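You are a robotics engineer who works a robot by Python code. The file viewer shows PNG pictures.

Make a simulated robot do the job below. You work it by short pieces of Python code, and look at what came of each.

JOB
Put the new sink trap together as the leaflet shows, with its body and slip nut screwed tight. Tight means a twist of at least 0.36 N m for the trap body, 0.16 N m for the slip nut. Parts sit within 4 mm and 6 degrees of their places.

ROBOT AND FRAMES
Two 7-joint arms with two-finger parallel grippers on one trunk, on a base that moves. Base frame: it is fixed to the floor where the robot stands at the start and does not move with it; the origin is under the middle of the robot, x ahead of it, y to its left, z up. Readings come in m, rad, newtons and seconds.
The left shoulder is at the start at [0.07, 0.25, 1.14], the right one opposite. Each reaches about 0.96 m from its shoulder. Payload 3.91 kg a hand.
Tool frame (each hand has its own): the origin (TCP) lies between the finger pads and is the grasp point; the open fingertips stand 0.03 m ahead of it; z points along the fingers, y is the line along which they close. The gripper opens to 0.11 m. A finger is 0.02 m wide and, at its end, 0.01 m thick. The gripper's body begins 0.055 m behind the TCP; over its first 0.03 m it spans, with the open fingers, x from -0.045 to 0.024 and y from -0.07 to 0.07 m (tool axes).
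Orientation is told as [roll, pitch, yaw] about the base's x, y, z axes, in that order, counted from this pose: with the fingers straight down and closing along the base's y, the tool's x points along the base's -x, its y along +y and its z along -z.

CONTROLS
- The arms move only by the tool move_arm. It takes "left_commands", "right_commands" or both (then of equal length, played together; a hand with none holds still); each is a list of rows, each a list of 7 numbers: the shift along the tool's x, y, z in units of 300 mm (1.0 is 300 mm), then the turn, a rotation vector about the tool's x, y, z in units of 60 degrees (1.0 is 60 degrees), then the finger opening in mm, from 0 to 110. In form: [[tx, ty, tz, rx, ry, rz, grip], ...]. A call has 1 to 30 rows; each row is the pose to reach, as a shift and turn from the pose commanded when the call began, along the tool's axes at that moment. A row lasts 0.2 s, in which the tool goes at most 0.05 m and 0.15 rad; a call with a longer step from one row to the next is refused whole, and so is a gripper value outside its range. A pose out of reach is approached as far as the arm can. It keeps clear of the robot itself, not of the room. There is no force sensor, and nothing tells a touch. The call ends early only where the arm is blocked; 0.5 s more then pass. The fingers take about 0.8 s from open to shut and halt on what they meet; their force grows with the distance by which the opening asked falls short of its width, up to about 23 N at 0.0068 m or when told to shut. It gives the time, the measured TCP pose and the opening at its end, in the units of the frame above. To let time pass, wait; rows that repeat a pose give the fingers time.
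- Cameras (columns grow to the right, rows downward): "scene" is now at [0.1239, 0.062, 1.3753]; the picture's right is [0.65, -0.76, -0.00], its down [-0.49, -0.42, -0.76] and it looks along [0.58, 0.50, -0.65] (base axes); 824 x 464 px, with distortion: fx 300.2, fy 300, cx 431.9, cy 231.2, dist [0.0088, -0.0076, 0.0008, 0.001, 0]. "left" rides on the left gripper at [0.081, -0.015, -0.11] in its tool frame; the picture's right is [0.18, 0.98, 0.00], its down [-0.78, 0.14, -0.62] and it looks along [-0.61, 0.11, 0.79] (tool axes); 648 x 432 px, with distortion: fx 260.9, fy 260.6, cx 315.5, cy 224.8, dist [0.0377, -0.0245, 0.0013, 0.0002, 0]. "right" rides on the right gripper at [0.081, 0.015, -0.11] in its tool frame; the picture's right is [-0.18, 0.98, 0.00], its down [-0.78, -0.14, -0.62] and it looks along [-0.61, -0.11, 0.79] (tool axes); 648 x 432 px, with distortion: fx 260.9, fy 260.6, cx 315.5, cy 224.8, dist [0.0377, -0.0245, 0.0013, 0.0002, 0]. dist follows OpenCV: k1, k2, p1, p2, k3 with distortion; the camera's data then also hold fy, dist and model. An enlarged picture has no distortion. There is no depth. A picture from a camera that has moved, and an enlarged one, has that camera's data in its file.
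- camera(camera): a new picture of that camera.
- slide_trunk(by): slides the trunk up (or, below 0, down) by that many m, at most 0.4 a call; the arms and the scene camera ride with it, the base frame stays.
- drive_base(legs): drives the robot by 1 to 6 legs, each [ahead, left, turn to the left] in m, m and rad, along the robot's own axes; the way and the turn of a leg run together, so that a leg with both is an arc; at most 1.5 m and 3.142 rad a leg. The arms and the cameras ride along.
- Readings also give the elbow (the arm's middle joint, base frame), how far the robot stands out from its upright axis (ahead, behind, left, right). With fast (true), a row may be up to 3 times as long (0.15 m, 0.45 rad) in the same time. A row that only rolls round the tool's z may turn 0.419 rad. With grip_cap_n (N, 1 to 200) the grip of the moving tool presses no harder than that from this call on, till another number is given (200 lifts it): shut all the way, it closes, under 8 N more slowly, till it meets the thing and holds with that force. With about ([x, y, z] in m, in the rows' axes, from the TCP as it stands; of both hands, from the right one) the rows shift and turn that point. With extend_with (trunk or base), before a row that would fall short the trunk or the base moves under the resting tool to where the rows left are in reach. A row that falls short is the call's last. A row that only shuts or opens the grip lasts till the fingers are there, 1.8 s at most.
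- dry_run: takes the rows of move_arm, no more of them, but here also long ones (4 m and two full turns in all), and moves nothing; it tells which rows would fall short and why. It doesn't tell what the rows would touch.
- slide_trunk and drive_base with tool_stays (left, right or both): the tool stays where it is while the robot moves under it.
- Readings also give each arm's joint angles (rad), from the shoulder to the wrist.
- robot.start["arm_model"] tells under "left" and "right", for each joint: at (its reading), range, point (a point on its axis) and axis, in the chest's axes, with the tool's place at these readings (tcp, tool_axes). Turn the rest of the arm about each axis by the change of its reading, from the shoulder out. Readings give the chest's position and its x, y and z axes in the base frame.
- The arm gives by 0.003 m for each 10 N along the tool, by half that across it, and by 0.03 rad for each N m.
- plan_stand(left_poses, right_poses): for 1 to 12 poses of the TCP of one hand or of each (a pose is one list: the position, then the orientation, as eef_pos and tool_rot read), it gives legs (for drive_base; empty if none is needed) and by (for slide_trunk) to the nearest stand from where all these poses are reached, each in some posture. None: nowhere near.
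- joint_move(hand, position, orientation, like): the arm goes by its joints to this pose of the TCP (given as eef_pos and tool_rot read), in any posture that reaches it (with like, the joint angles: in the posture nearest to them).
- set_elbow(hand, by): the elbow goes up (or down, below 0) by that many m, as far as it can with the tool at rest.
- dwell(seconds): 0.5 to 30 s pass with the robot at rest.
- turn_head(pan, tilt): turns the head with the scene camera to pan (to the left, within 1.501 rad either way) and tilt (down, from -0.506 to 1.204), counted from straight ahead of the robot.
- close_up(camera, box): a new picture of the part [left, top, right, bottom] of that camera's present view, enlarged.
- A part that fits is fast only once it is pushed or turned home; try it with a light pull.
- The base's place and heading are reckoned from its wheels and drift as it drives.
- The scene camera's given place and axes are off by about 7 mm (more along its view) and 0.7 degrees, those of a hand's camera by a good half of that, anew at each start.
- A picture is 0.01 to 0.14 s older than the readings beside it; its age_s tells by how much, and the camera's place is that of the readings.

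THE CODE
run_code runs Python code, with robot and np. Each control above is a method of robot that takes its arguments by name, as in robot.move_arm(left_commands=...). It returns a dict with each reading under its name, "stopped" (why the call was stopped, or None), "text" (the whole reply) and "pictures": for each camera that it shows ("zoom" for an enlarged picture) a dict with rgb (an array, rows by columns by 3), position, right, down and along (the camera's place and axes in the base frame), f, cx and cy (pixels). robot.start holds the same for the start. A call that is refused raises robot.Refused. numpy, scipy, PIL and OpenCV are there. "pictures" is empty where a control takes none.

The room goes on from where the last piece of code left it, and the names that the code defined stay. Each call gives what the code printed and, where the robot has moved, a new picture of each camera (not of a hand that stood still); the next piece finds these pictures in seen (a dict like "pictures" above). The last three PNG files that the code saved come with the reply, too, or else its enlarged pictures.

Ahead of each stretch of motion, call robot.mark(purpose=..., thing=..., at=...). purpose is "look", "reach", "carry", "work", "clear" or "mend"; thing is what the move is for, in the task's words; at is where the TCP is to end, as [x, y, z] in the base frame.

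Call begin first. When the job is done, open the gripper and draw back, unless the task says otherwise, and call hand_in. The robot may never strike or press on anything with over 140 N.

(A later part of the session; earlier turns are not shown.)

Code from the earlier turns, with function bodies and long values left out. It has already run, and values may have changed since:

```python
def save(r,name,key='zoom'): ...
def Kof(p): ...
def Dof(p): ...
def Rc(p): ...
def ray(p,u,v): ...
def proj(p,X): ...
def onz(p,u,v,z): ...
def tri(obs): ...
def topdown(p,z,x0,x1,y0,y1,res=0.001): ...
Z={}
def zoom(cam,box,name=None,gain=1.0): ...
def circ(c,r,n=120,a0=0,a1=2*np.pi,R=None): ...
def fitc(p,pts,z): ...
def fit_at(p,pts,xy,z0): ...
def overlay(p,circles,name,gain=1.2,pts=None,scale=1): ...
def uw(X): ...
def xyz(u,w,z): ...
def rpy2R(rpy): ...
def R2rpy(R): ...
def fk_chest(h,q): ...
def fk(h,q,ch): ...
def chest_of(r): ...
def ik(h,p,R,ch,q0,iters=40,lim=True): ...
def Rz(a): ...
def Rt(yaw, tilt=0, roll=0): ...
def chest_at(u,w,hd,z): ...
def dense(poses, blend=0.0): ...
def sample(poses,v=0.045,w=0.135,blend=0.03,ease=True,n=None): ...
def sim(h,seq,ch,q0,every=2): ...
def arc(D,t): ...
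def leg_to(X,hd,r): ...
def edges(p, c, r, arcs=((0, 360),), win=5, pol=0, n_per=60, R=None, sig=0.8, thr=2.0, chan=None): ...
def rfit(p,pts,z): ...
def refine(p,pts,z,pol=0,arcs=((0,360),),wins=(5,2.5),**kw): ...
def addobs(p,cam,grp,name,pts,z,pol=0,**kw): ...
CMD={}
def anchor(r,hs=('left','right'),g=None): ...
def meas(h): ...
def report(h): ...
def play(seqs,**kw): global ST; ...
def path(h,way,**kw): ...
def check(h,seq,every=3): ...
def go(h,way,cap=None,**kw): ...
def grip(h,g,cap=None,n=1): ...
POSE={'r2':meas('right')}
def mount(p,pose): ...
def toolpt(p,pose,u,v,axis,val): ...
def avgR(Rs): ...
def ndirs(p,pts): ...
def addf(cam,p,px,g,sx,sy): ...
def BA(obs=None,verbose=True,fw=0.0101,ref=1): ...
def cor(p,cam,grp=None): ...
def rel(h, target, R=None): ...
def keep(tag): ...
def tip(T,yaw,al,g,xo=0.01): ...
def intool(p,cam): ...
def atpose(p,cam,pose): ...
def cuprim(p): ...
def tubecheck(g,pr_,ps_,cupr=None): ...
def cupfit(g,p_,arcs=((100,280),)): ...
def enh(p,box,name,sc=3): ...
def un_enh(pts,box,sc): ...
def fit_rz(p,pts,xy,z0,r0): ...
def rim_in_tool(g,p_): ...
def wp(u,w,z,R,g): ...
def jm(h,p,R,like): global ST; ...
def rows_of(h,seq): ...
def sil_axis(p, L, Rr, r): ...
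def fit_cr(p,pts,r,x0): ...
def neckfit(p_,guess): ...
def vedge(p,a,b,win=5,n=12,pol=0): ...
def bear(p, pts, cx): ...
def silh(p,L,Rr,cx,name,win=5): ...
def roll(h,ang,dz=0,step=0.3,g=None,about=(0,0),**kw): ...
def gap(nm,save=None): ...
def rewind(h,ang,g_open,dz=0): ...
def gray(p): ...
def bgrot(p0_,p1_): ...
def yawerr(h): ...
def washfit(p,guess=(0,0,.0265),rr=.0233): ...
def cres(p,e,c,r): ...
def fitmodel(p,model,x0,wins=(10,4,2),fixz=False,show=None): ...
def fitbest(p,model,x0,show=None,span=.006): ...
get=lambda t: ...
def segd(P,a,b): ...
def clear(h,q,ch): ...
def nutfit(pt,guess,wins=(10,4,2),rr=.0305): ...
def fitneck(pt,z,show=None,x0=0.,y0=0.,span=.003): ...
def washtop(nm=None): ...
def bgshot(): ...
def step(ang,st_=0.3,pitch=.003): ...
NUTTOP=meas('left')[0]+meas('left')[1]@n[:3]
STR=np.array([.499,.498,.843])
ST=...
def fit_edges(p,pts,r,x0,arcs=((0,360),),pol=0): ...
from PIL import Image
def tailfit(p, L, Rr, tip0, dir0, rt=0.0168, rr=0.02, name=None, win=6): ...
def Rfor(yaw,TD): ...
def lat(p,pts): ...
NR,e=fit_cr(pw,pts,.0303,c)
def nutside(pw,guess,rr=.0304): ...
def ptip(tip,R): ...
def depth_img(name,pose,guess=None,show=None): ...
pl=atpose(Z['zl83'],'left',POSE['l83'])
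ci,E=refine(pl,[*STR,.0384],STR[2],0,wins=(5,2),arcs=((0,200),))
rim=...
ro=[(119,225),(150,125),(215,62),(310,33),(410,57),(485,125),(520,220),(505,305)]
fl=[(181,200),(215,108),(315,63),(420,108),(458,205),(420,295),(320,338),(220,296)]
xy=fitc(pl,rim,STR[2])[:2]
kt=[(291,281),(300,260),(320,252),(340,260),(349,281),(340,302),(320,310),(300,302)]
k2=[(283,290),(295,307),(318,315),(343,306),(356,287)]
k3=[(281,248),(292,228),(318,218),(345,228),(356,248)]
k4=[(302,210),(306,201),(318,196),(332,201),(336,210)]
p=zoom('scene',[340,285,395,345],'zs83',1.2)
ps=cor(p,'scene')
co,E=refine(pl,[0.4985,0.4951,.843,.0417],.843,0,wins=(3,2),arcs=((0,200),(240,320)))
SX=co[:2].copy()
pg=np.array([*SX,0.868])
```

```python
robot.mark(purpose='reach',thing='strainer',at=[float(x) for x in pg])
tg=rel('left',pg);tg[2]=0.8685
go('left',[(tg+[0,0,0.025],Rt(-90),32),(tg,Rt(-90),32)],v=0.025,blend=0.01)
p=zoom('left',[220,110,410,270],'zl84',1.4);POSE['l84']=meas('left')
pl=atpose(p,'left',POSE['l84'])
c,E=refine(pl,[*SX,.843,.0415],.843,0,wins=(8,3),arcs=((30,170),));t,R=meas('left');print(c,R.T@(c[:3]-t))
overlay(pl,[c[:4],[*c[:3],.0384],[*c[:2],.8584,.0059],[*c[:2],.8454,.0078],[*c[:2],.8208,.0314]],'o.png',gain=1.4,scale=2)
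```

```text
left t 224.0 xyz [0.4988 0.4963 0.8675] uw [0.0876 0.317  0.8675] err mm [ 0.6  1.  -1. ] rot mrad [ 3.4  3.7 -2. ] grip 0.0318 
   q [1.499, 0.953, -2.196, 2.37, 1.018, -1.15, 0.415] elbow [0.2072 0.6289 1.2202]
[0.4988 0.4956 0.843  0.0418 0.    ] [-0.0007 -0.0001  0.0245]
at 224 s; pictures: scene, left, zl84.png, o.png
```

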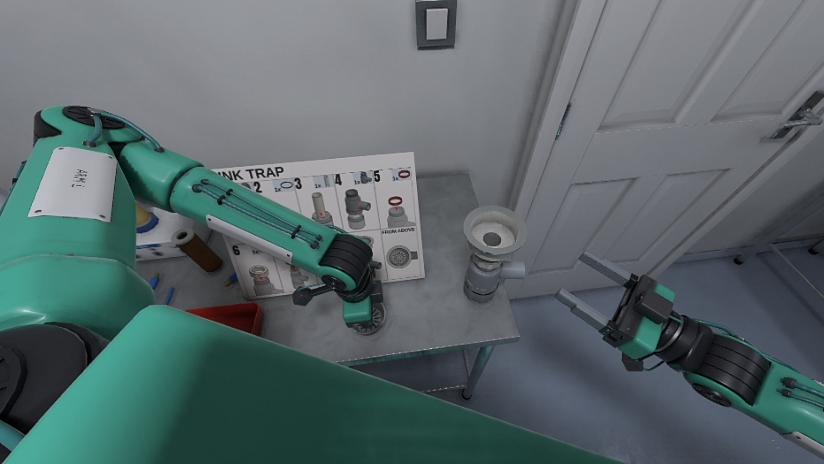

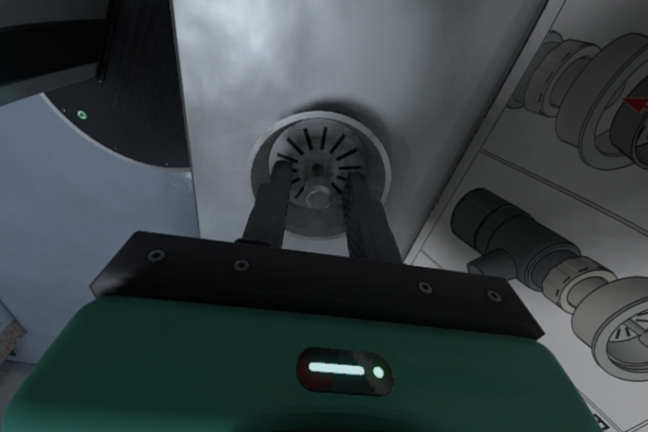

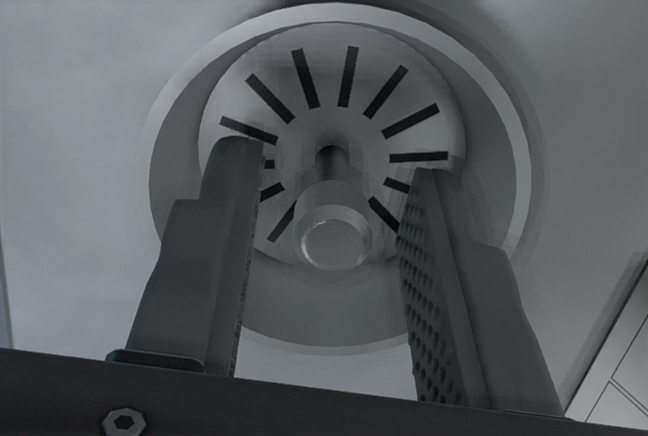

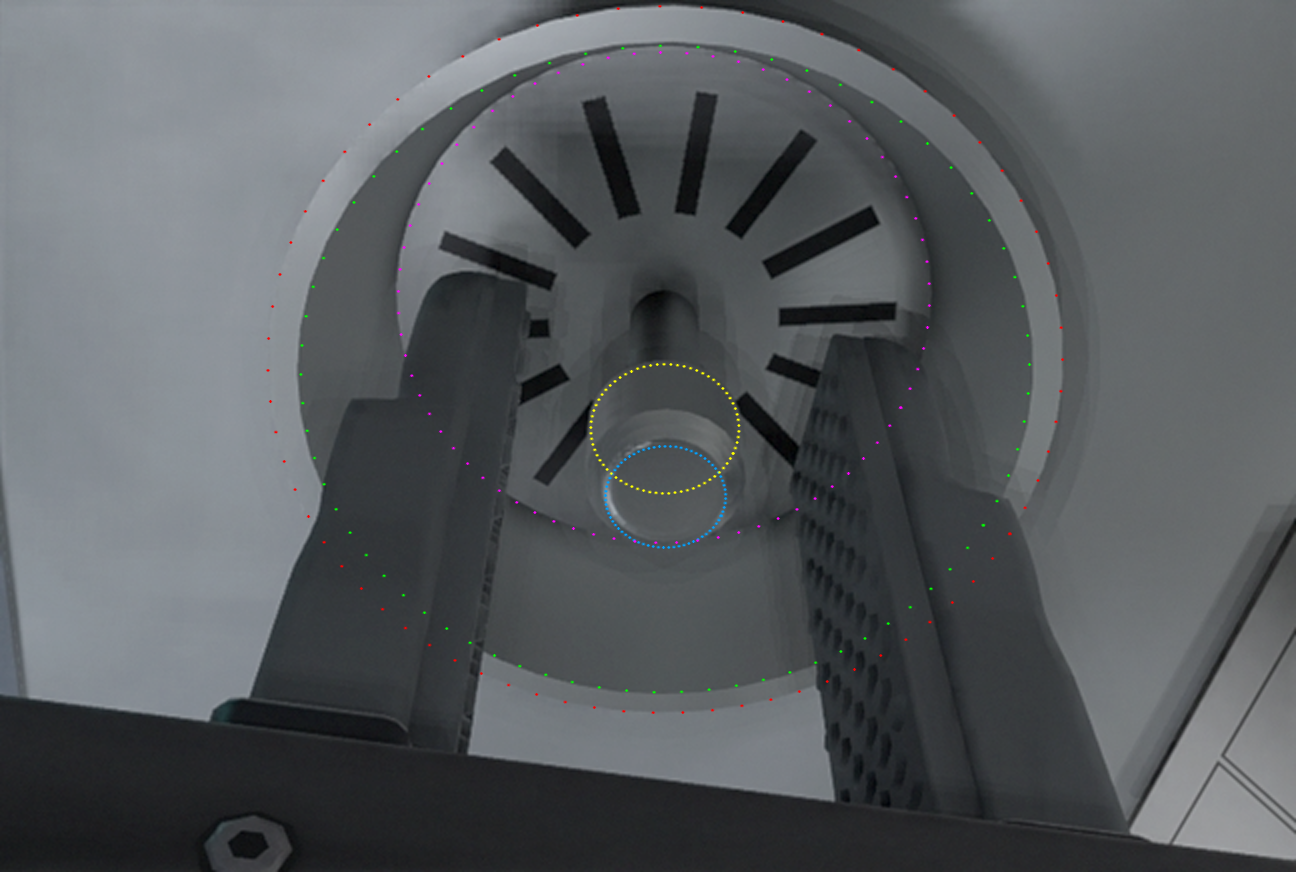

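```python
grip('left',0,cap=200)
p=zoom('left',[220,105,410,265]);Z['zl85']=p;POSE['l85']=meas('left')
assert 0.011<ST['left_grip_width']<0.019
pg=CMD['left'][0]
pf=np.array([*NUTTOP[:2],1.116])
way=[(pg+[0,0,.04],Rt(-90)),(xyz(0.10,0.235,1.07),Rt(-90)),(xyz(0.118,0.17,1.137),Rt(-90)),(pf+[0,0,.018],Rt(-90)),(pf,Rt(-90))]
seq=path('left',way,blend=0.025)
for p_,R_,g_ in seq: print(np.round(uw(p_),3),'gap radial %.3f  z %.3f'%(np.linalg.norm(p_[:2]-NUTTOP[:2])-.098,p_[2]-.0495-1.052))
check('left',seq,0)
robot.mark(purpose='carry',thing='strainer',at=[float(NUTTOP[0]),float(NUTTOP[1]),1.067])
play({'left':seq})
p=zoom('left',[200,70,440,270],'zl86',1.4);POSE['l86']=meas('left')
p=zoom('scene',[455,180,545,265],'zs86',1.1)
p=zoom('right',[240,40,400,180],'zr86',1.3)
```

```text
left t 224.6 xyz [0.4996 0.4966 0.8672] uw [0.0884 0.3171 0.8672] err mm [ 1.4  1.3 -1.3] rot mrad [ 3.4  3.7 -2. ] grip 0.0145 
   q [1.499, 0.955, -2.196, 2.37, 1.018, -1.15, 0.415] elbow [0.2061 0.6295 1.2176]
[0.087 0.315 0.898] gap radial 0.163  z -0.203
[0.089 0.301 0.939] gap radial 0.148  z -0.163
[0.092 0.282 0.977] gap radial 0.129  z -0.125
[0.096 0.263 1.015] gap radial 0.109  z -0.087
[0.099 0.243 1.053] gap radial 0.090  z -0.048
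[0.105 0.218 1.087] gap radial 0.064  z -0.014
[0.113 0.189 1.117] gap radial 0.034  z 0.016
[0.119 0.152 1.136] gap radial -0.003  z 0.035
[0.123 0.11  1.135] gap radial -0.046  z 0.034
[0.126 0.068 1.131] gap radial -0.088  z 0.030
[0.127 0.058 1.116] gap radial -0.098  z 0.014
11 rows; every row is in reach
left t 227.3 xyz [0.5847 0.2508 1.1122] uw [0.1271 0.0599 1.1122] err mm [ 0.1  2.3 -3.8] rot mrad [ 2.2  4.5 -0. ] grip 0.0145 
   q [1.894, 0.386, -1.775, 1.927, 1.827, -1.398, 0.354] elbow [0.2358 0.4128 1.3619]
at 227 s; pictures: scene, left, zl86.png, zs86.png, zr86.png
```

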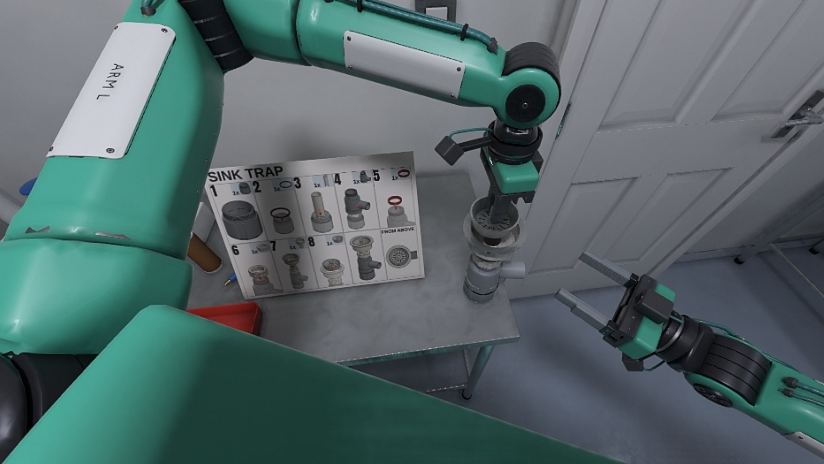

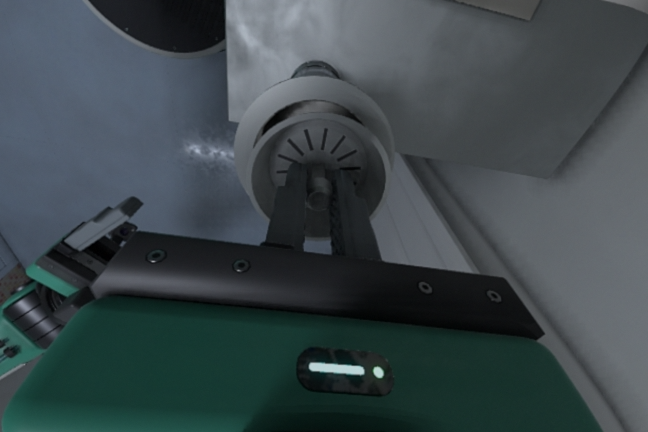

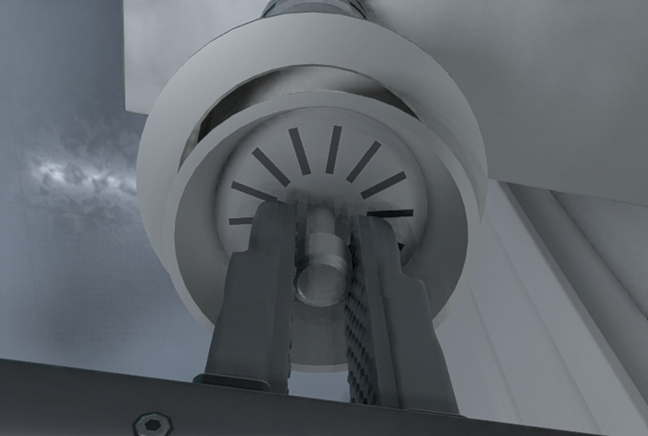

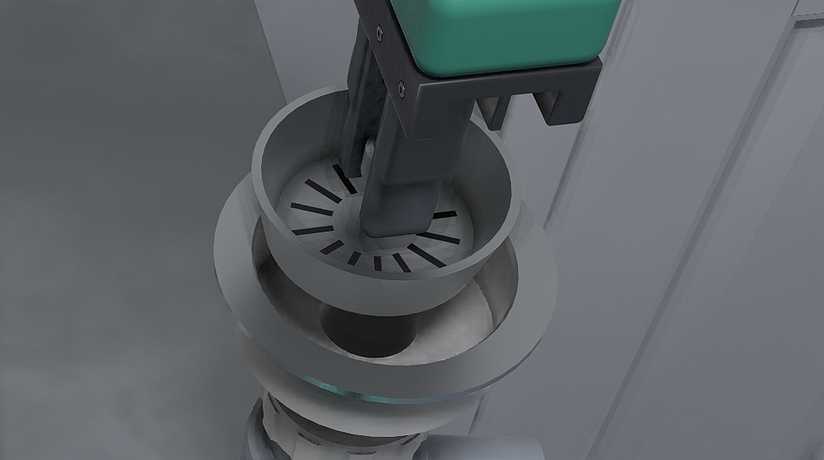

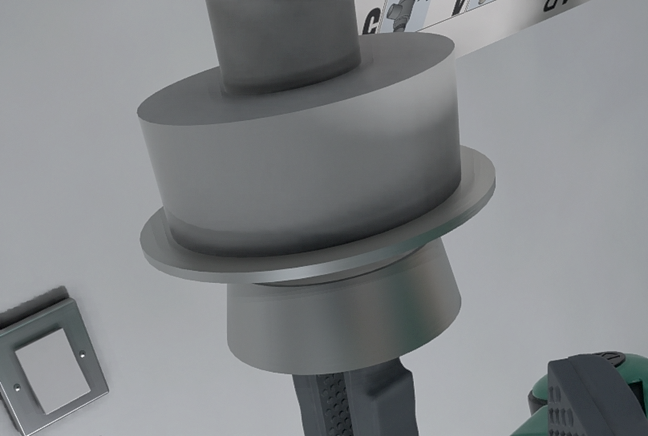

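```python
t,R=meas('left');pl=atpose(Z['zl86'],'left',POSE['l86']);zr_=t[2]-0.0245
cs_,E=refine(pl,[(163,225),(180,165),(225,118),(310,91),(400,113),(455,160),(480,225),(465,285),(180,290)],zr_,0,wins=(3,2),arcs=((0,200),));print('L strainer',cs_)
fo=[(137,180),(150,113),(200,52),(260,20),(310,12),(370,22),(430,58),(472,115),(487,180),(143,220)]
for z in(1.050,1.052,1.054):
    cf,E=refine(pl,fo,z,0,wins=(3,2),arcs=((-10,200),));print('L flange',cf)
ps=cor(Z['zs86'],'scene')
fs=[(214,255),(225,310),(270,362),(330,390),(400,398),(470,385),(530,348),(556,290),(548,238),(225,205),(245,178)]
fs0=fitc(ps,fs,1.052);print('S flange',fs0)
for z in(1.052,):
    cfs,E=refine(ps,fs,z,0,wins=(3,2),arcs=((70,290),));print('S flange',cfs)
ss=[(252,170),(262,128),(300,97),(335,85),(262,212),(300,254),(350,275),(410,281),(470,265),(510,228),(520,190),(505,145)]
css,E=refine(ps,ss,zr_,0,wins=(3,2),arcs=((50,290),));print('S strainer',css)
overlay(ps,[cfs[:4],css[:4],[*cfs[:3],.043]],'o2.png',scale=2)
cf,E=refine(pl,fo,1.052,0,wins=(3,2),arcs=((-10,200),))
overlay(pl,[cf[:4],cs_[:4],[*cf[:3],.043]],'o.png',gain=1.4,scale=2)
pr=atpose(Z['zr86'],'right',meas('right'))
cb=np.array([*NR[:2],1.05])
silh(pr,((140,125),(160,200)),((455,60),(460,140)),cb,'bowl',win=4)
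silh(pr,((227,292),(227.5,335)),((444,248),(459,292)),cb,'strainer',win=4)
v=cb-pr['position'];print('right cam looks',v/np.linalg.norm(v[:2]))
```

```text
L strainer [0.585  0.2498 1.0877 0.0417 0.    ]
L flange [0.5841 0.2446 1.05   0.0558 0.0001]
L flange [0.5838 0.2455 1.052  0.0552 0.0001]
L flange [0.5834 0.2464 1.054  0.0545 0.0001]
S flange [0.5828 0.248  1.052  0.0556 0.001 ]
S flange [0.5815 0.2479 1.052  0.0552 0.    ]
S strainer [0.5874 0.2522 1.0877 0.0416 0.    ]
bowl offset to left mm 0.33  r -45.57  z 1.019..1.040 slope [-0.     0.019]
strainer offset to left mm 3.35  r -38.14  z 1.072..1.087 slope [-0.24   0.258]
right cam looks [0.6398 0.7685 0.2958]
at 227 s; pictures: o2.png, o.png
```

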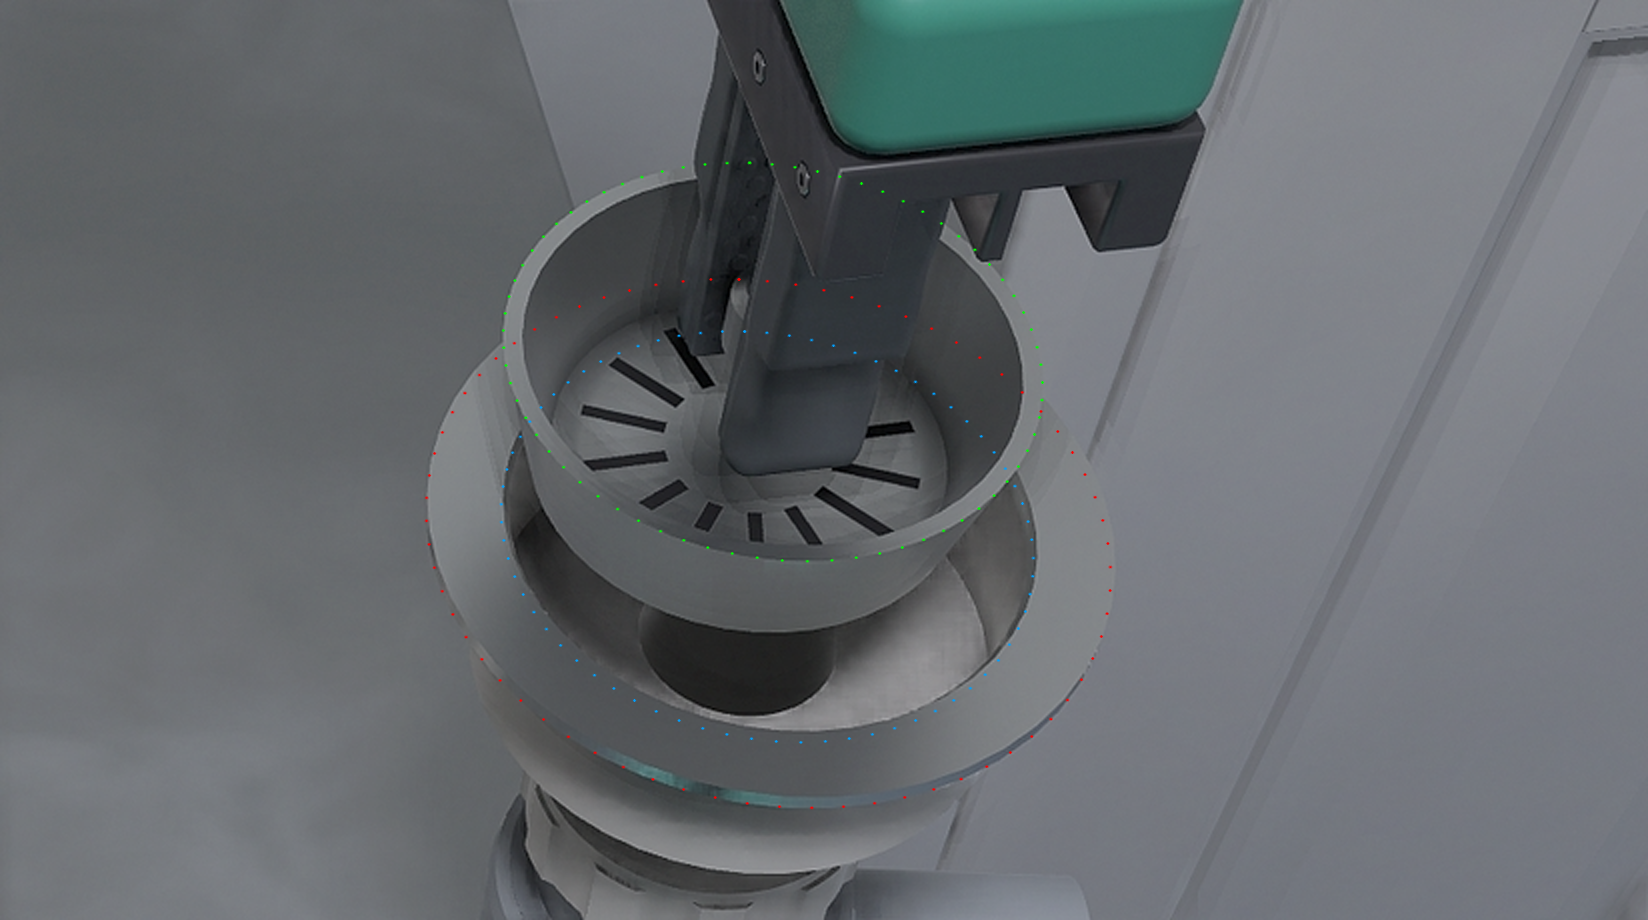

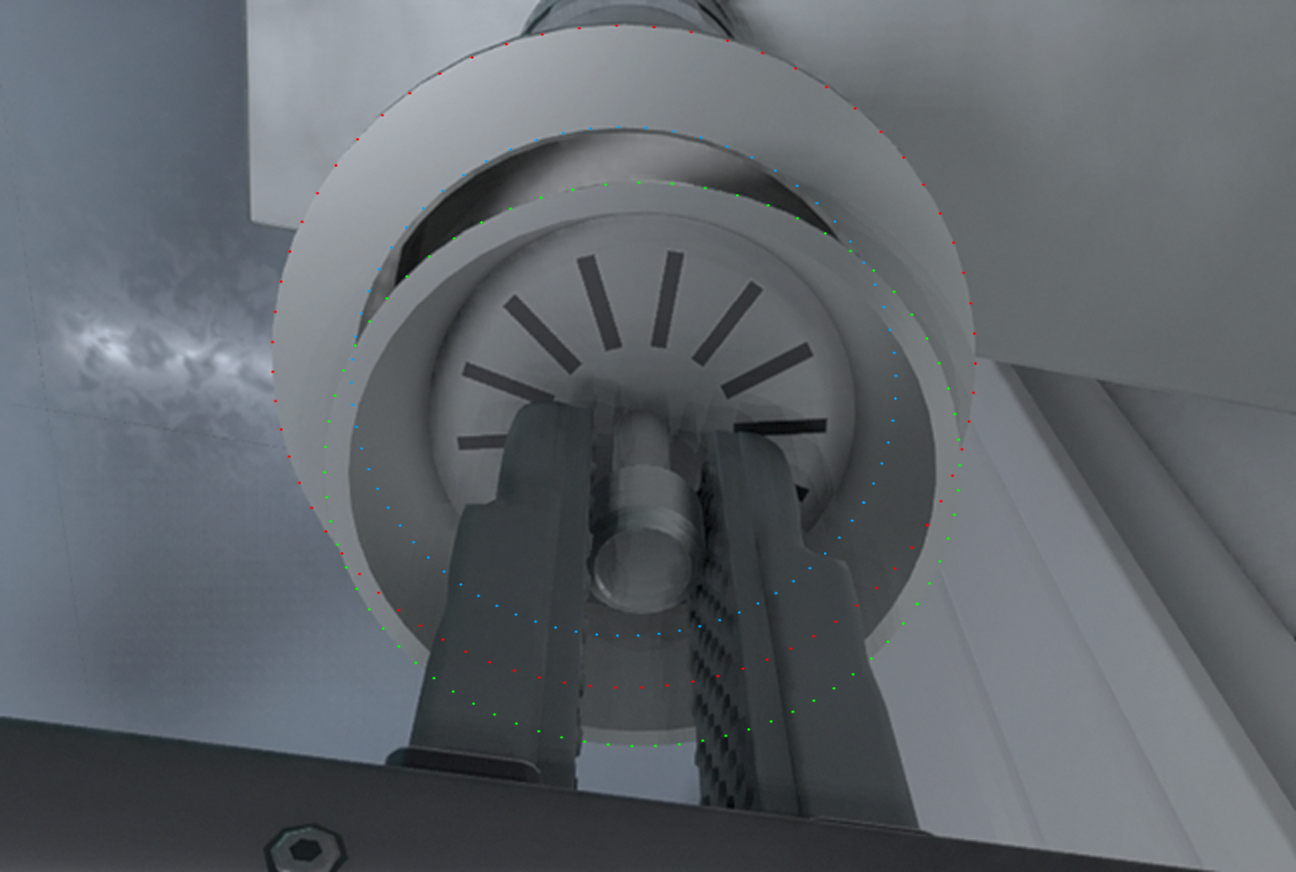

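```python
p0,Rc0,g0=CMD['left'];off=np.array([-0.0010,-0.0054,0])
go('left',[(p0+off+[0,0,-0.010],Rc0),(p0+off+[0,0,-0.030],Rc0)],v=0.011,blend=0.005)
p=zoom('left',[200,70,440,270],'zl87',1.4);POSE['l87']=meas('left')
p=zoom('scene',[455,180,545,265],'zs87',1.1)
t,R=meas('left');pl=atpose(Z['zl87'],'left',POSE['l87']);zr_=t[2]-0.0245
cs2,E=refine(pl,[*(t[:2]+[0.0003,-0.001]),zr_,.0417],zr_,0,wins=(2,1.5),arcs=((0,200),));print('L strainer',cs2)
cf2,E=refine(pl,[0.5839,0.245,1.051,.0555],1.051,0,wins=(8,3),arcs=((-10,200),));print('L flange',cf2)
overlay(pl,[cf2[:4],cs2[:4]],'o.png',gain=1.4,scale=2)
```

```text
left t 229.0 xyz [0.5853 0.2436 1.0832] uw [0.1264 0.0527 1.0832] err mm [ 1.7  0.5 -2.8] rot mrad [ 3.2  4.7 -0. ] grip 0.0145 
   q [1.848, 0.363, -1.799, 1.92, 1.775, -1.367, 0.372] elbow [0.2396 0.402  1.349 ]
L strainer [0.5856 0.2426 1.0587 0.0417 0.    ]
L flange [0.5856 0.2453 1.051  0.0554 0.0001]
at 229 s; pictures: scene, left, zl87.png, zs87.png, o.png
```

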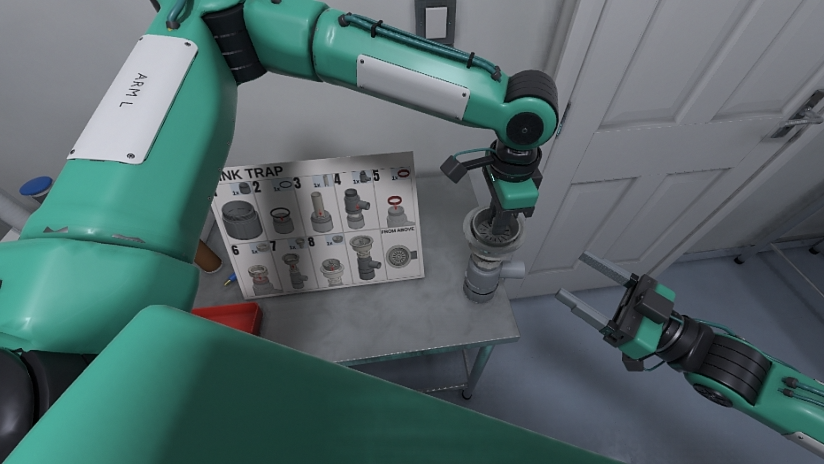

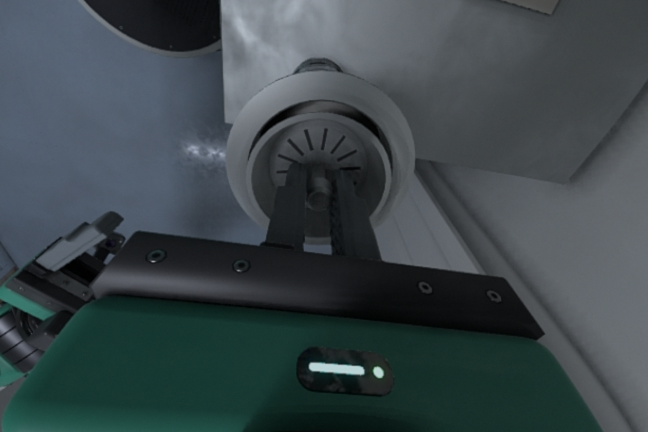

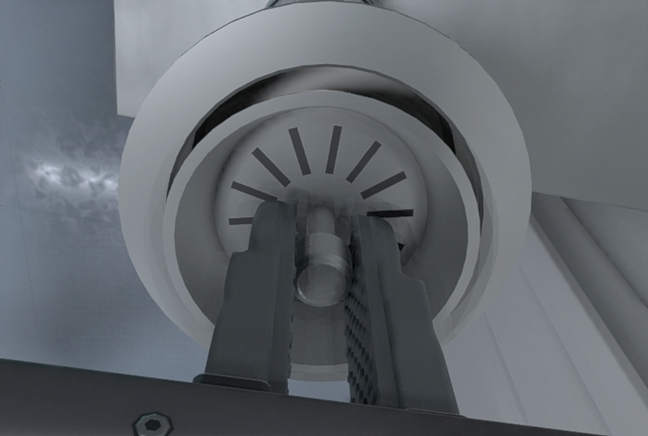

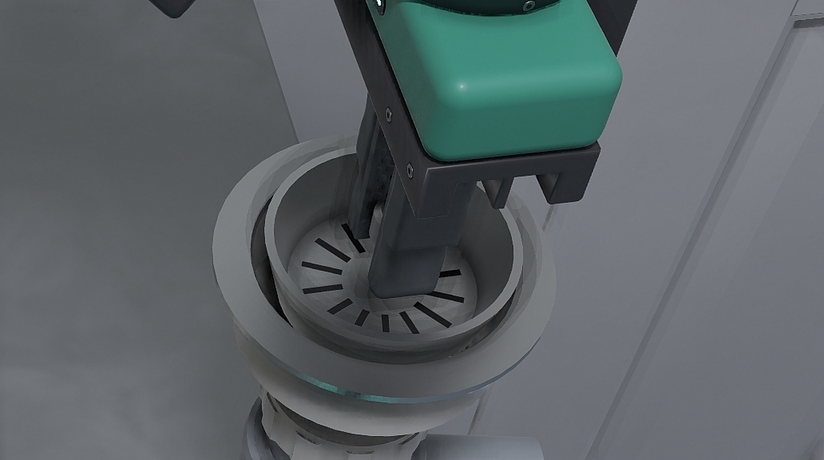

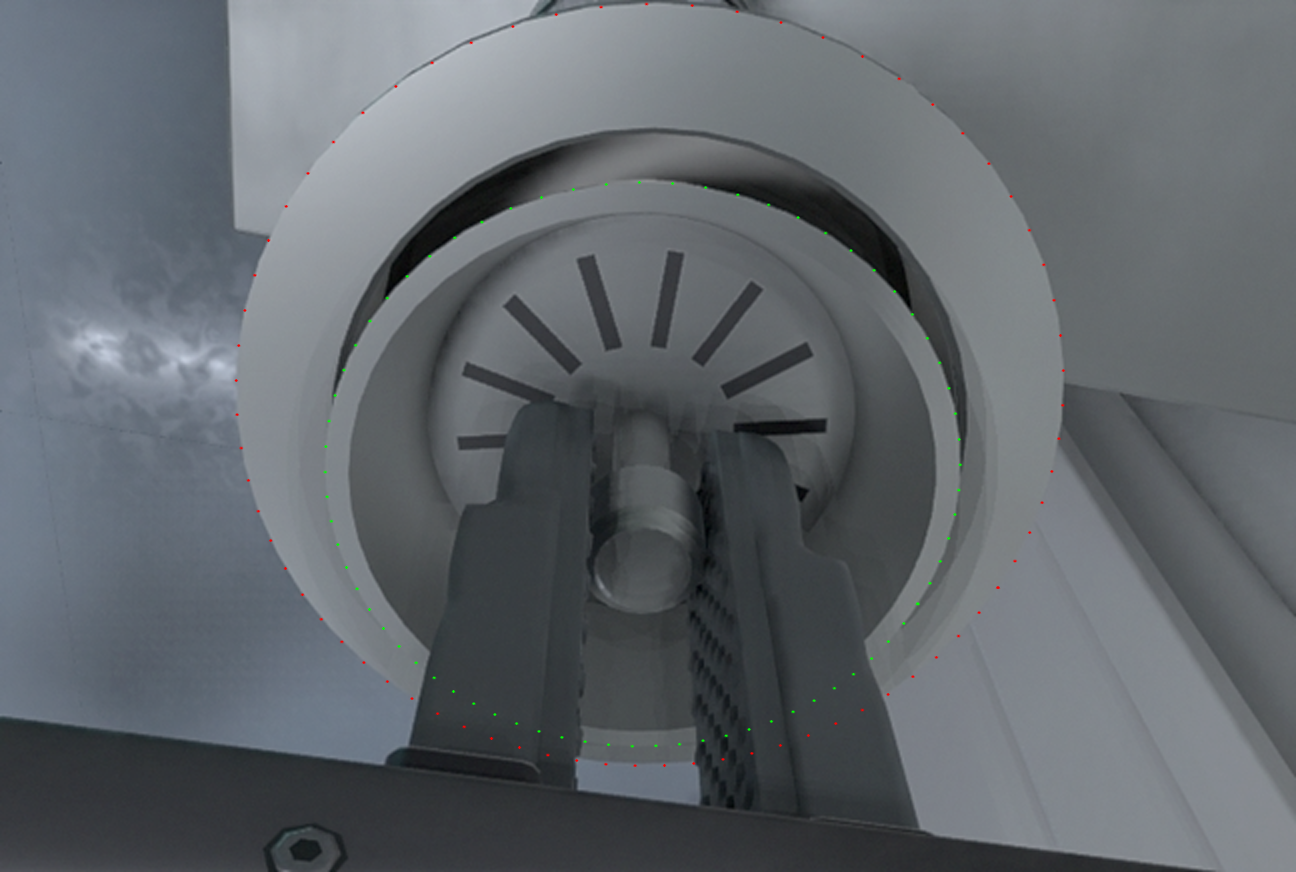

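```python
ps=cor(Z['zs87'],'scene')
fi=[(251,245),(262,205),(290,170),(258,285),(290,330),(340,357),(400,365),(460,355)]
cfi,E=refine(ps,fi,1.052,0,wins=(3,2),arcs=((60,200),));print('S flange inner',cfi)
ss=[(264,228),(272,190),(305,157),(345,145),(275,275),(312,316),(360,338),(420,342),(475,326),(512,292),(523,250),(512,212)]
css,E=refine(ps,ss,1.052+.0077,0,wins=(3,2),arcs=((50,290),));print('S strainer',css)
dy=float(np.clip(0.5*(cf2[1]-cs2[1])+0.5*(cfi[1]-css[1]),0.001,0.003));print(dy)
p0,Rc0,g0=CMD['left'];off=np.array([0.0,dy,0])
go('left',[(p0+off+[0,0,-0.003],Rc0),(p0+off+[0,0,-0.0145],Rc0)],v=0.005,blend=0.002)
p=zoom('left',[190,70,450,280],'zl88',1.4);POSE['l88']=meas('left')
p=zoom('scene',[455,180,545,265],'zs88',1.1)
```

```text
S flange inner [0.584  0.247  1.052  0.0433 0.    ]
S strainer [0.5855 0.2449 1.0597 0.0415 0.0001]
0.0023774519216417794
left t 230.1 xyz [0.585  0.2487 1.0693] uw [0.127  0.0578 1.0693] err mm [ 1.4  3.2 -2.2] rot mrad [ 3.2  4.7 -0. ] grip 0.0145 
   q [1.836, 0.37, -1.826, 1.93, 1.752, -1.34, 0.374] elbow [0.2355 0.4034 1.3417]
at 230 s; pictures: scene, left, zl88.png, zs88.png
```

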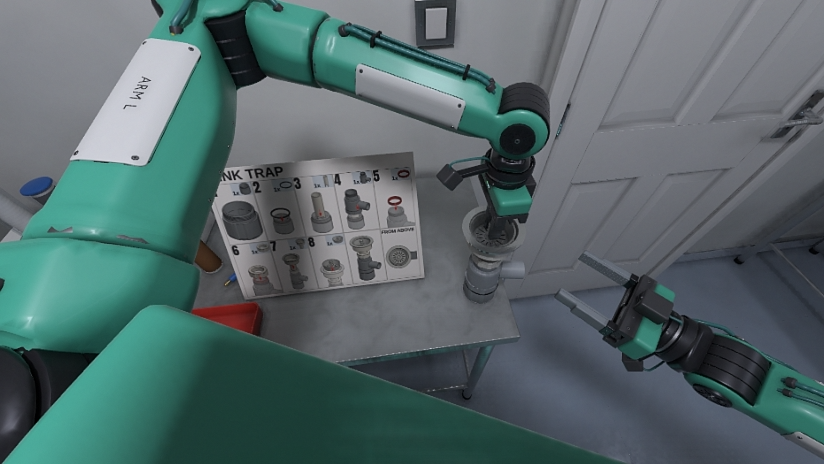

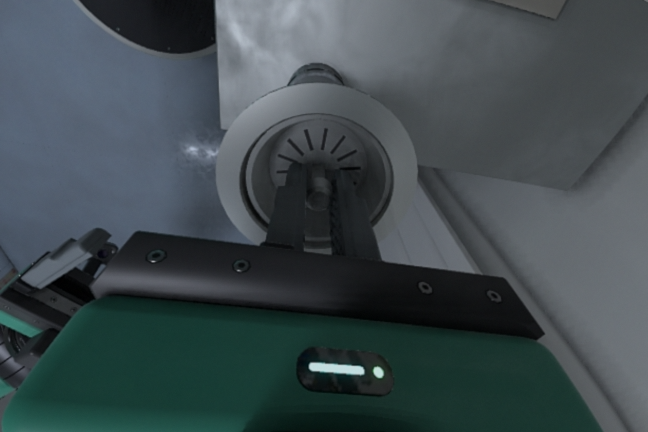

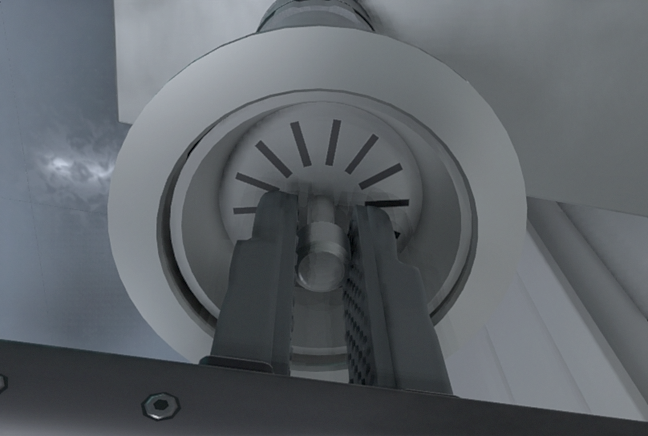

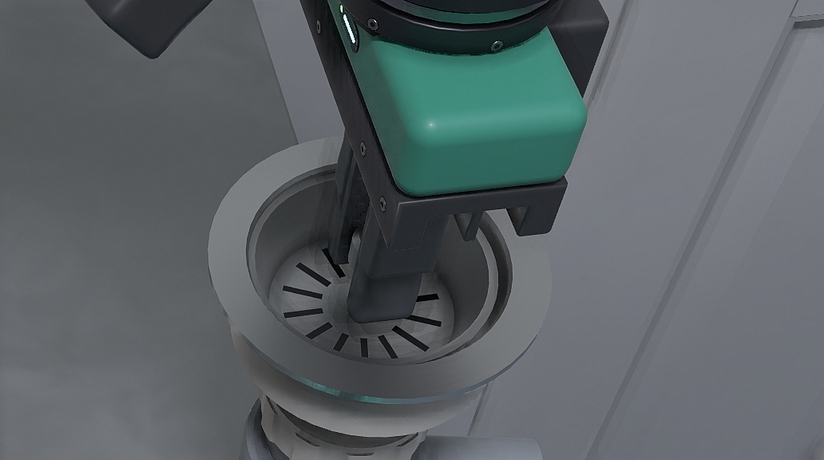

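```python
p0,Rc0,g0=CMD['left']
play({'left':[(p0+[0,-0.0008,-0.0025],Rc0,0),(p0+[0,-0.0012,-0.005],Rc0,0)]})
p=zoom('left',[190,70,450,280],'zl89',1.4);POSE['l89']=meas('left')
p=zoom('scene',[455,180,545,265],'zs89',1.1)
for nm in('88','89'):
    pl=atpose(Z['zl'+nm],'left',POSE['l'+nm]);t,R=POSE['l'+nm]
    c_,e=fit_edges(pl,proj(pl,circ(np.array([0.585,0.247,1.051]),.0555,12,0,3.3)),.0555,[0.585,0.247,1.051],arcs=((-30,210),))
    for w in (6,3,2):
        E=edges(pl,c_,.0555,((-30,210),),w,0,n_per=90);c_,e=fit_cr(pl,E,.0555,c_)
    print(nm,'flange',c_,e,'in tool',R.T@(c_-t))
```

```text
left t 230.8 xyz [0.5832 0.2455 1.0686] uw [0.1247 0.0549 1.0686] err mm [-0.4  1.2  2.1] rot mrad [ 4.2  4.8 -0. ] grip 0.0145 
   q [1.829, 0.361, -1.827, 1.925, 1.747, -1.339, 0.379] elbow [0.2392 0.3995 1.3407]
88 flange [0.5844 0.247  1.0505] 0.3273607250315047 in tool [-0.0016 -0.0008  0.0188]
89 flange [0.5839 0.2447 1.053 ] 0.2554590408653918 in tool [-0.001   0.0006  0.0156]
at 231 s; pictures: scene, left, zl89.png, zs89.png
```

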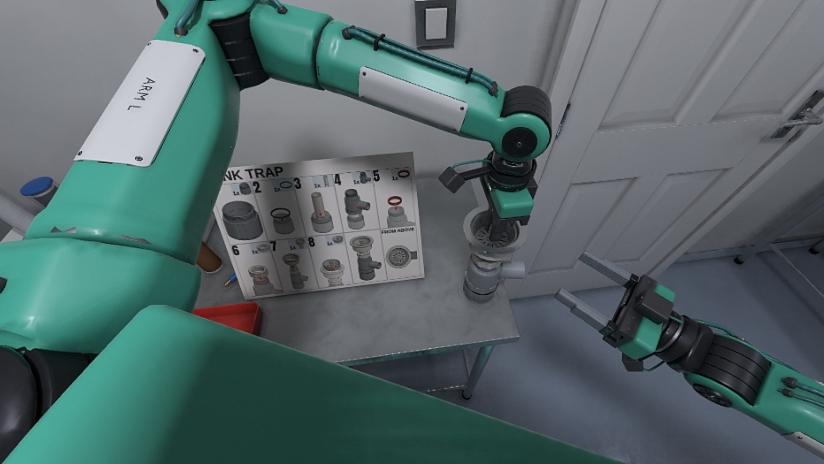

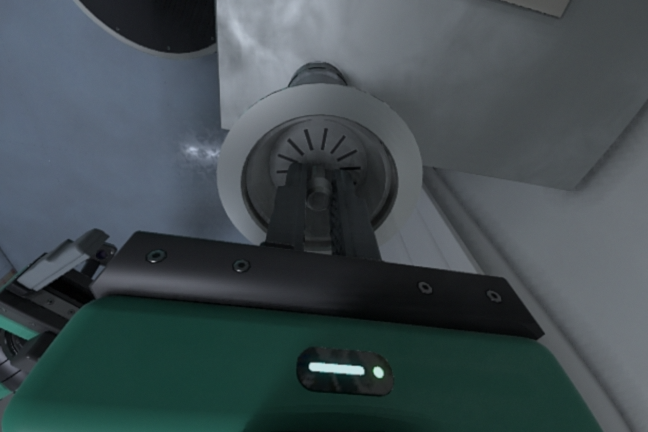

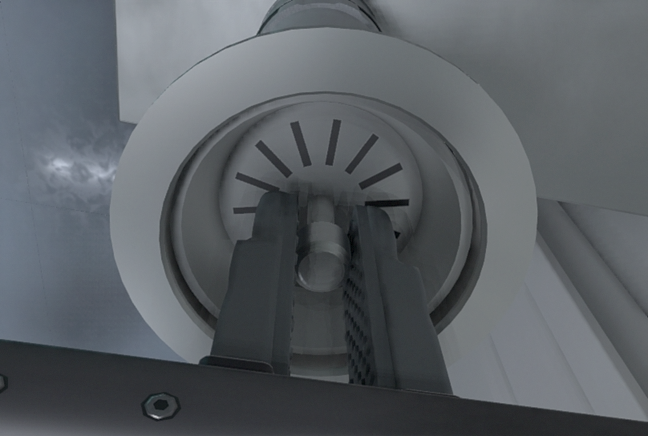

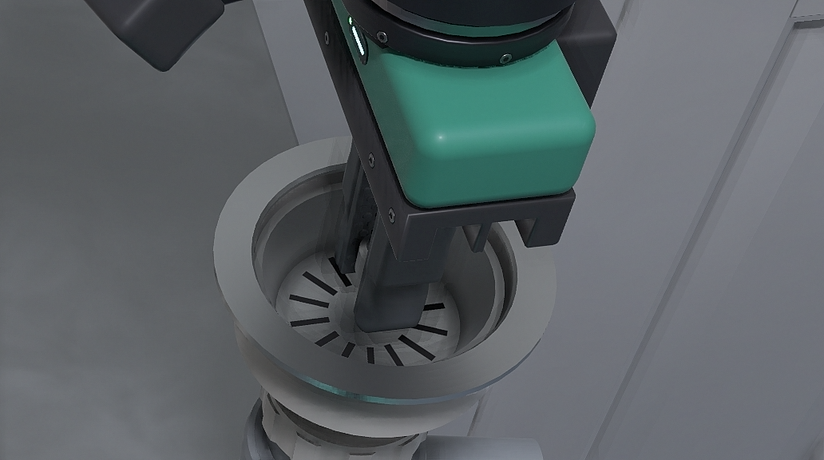

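```python
p0,Rc0,g0=CMD['left']
pe=xyz(0.11,0.19,1.165)
robot.mark(purpose='clear',thing='strainer',at=[float(x) for x in pe])
p1=p0+[0,0,0.002]
play({'left':[(p1,Rc0,32),(p1,Rc0,32)]})
seq=path('left',[(p1+[0,0,0.04],Rc0,32),(p1+[0,0,0.075],Rc0,45),(pe,Rc0,80)],v=0.04,blend=0.025)
check('left',seq,3)
play({'left':seq})
p=zoom('scene',[450,195,540,310],'zs90',1.1)
p=zoom('scene',[460,200,532,265],'zs90b',1.1)
p=zoom('right',[220,0,400,150],'zr90',1.3)
```

```text
left t 231.3 xyz [0.5866 0.2455 1.0669] uw [0.128  0.0543 1.0669] err mm [ 3.   1.2 -1.6] rot mrad [5.3 4.1 2. ] grip 0.0316 
   q [1.829, 0.36, -1.826, 1.922, 1.751, -1.342, 0.375] elbow [0.2392 0.3995 1.3407]
0 [0.125 0.054 1.096] q [ 1.87  0.37 -1.79  1.92  1.8  -1.37  0.36] elbow [0.234 0.401 1.355] 
3 [0.116 0.132 1.156] q [ 1.98  0.57 -1.73  2.1   1.9  -1.45  0.35] elbow [0.225 0.484 1.383] 
5 [0.11  0.19  1.165] q [ 2.01  0.72 -1.72  2.23  1.92 -1.48  0.33] elbow [0.213 0.545 1.381] 
6 rows; every row is in reach
left t 233.0 xyz [0.5462 0.3771 1.1641] uw [0.1124 0.1911 1.1641] err mm [ 2.1  1.5 -0.9] rot mrad [3.9 0.7 2. ] grip 0.0801 
   q [2.014, 0.714, -1.719, 2.225, 1.922, -1.489, 0.339] elbow [0.2121 0.549  1.3823]
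at 233 s; pictures: scene, left, zs90.png, zs90b.png, zr90.png
```

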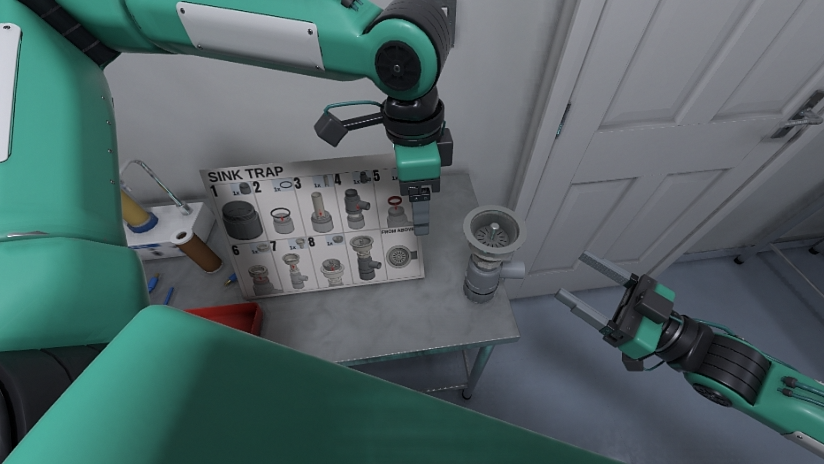

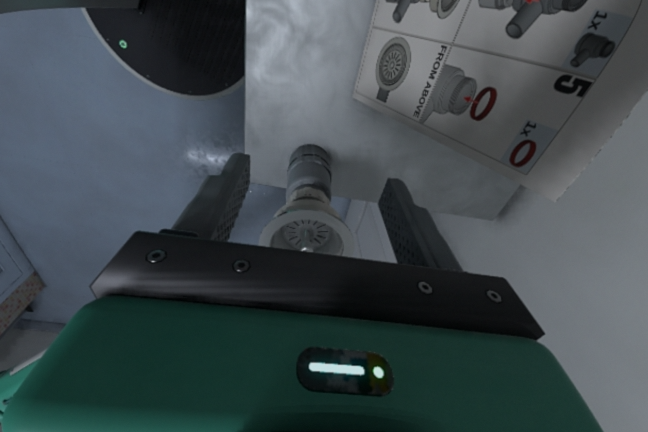

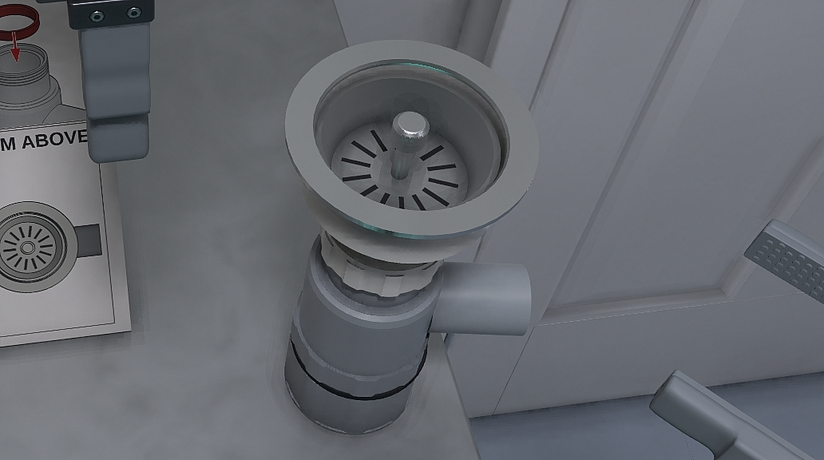

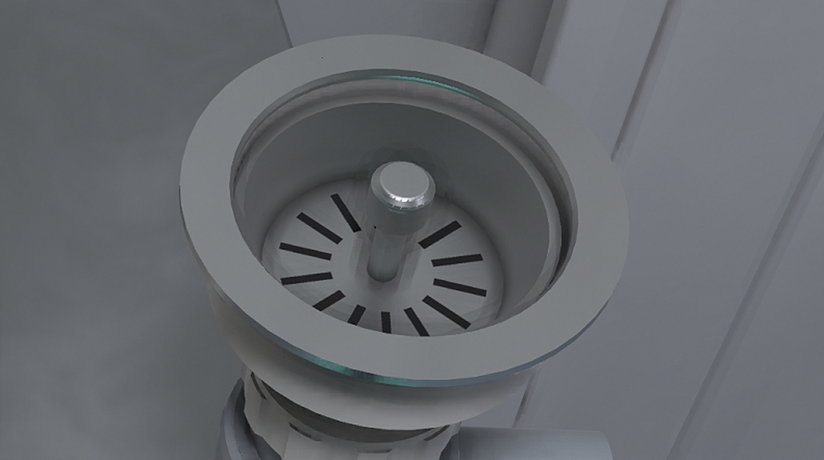

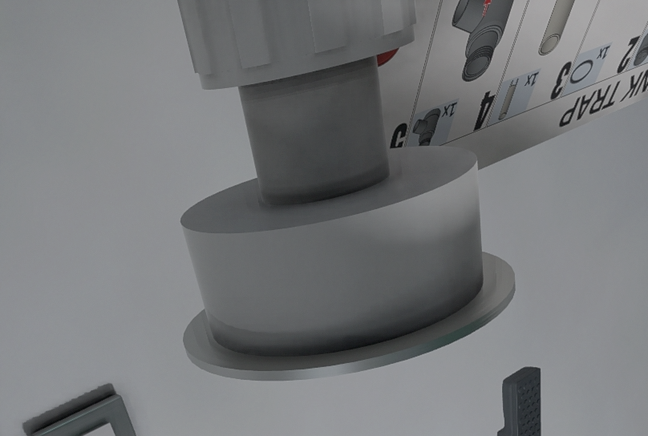

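```python
p=zoom('scene',[195,148,430,305],'zs91',1.2)
a=Z['zs76b']['rgb'];b=zoom('scene',[462,230,516,280])['rgb']
c_=Z['zs81b']['rgb'];d_=zoom('scene',[460,265,505,310])['rgb']
Image.fromarray(np.vstack([np.hstack([a,b]),np.hstack([c_,d_])])).save('cmp.png')
pr=atpose(Z['zr90'],'right',meas('right'))
cb,e=fit_cr(pr,[(181,222),(190,231),(240,233),(300,226),(380,207),(440,185),(476,163),(455,148),(420,146),(230,190),(200,206)],.0457,[*NR[:2],1.016]);print('bowl underside',cb,e)
cn,e=fit_cr(pr,[(203,82),(235,86),(280,80),(330,68),(380,54),(410,40)],.0304,NR);print('nut top',cn,e)
print('nut z on the bowl axis',fit_rz(pr,[(203,82),(235,86),(280,80),(330,68),(380,54),(410,40)],cb[:2],.986,.0304))
s0=robot.start['pictures']['scene']['rgb'];Image.fromarray(np.vstack([s0,seen['scene']['rgb']])).save('st.png')
```

```text
bowl underside [0.5872 0.2479 1.0168] 1.5450846217068537
nut top [0.5759 0.2294 0.9851] 1.039359961969921
nut z on the bowl axis (array([0.9863, 0.0332]), np.float64(0.0036479013694953044))
at 233 s; pictures: zs91.png, cmp.png, st.png
```

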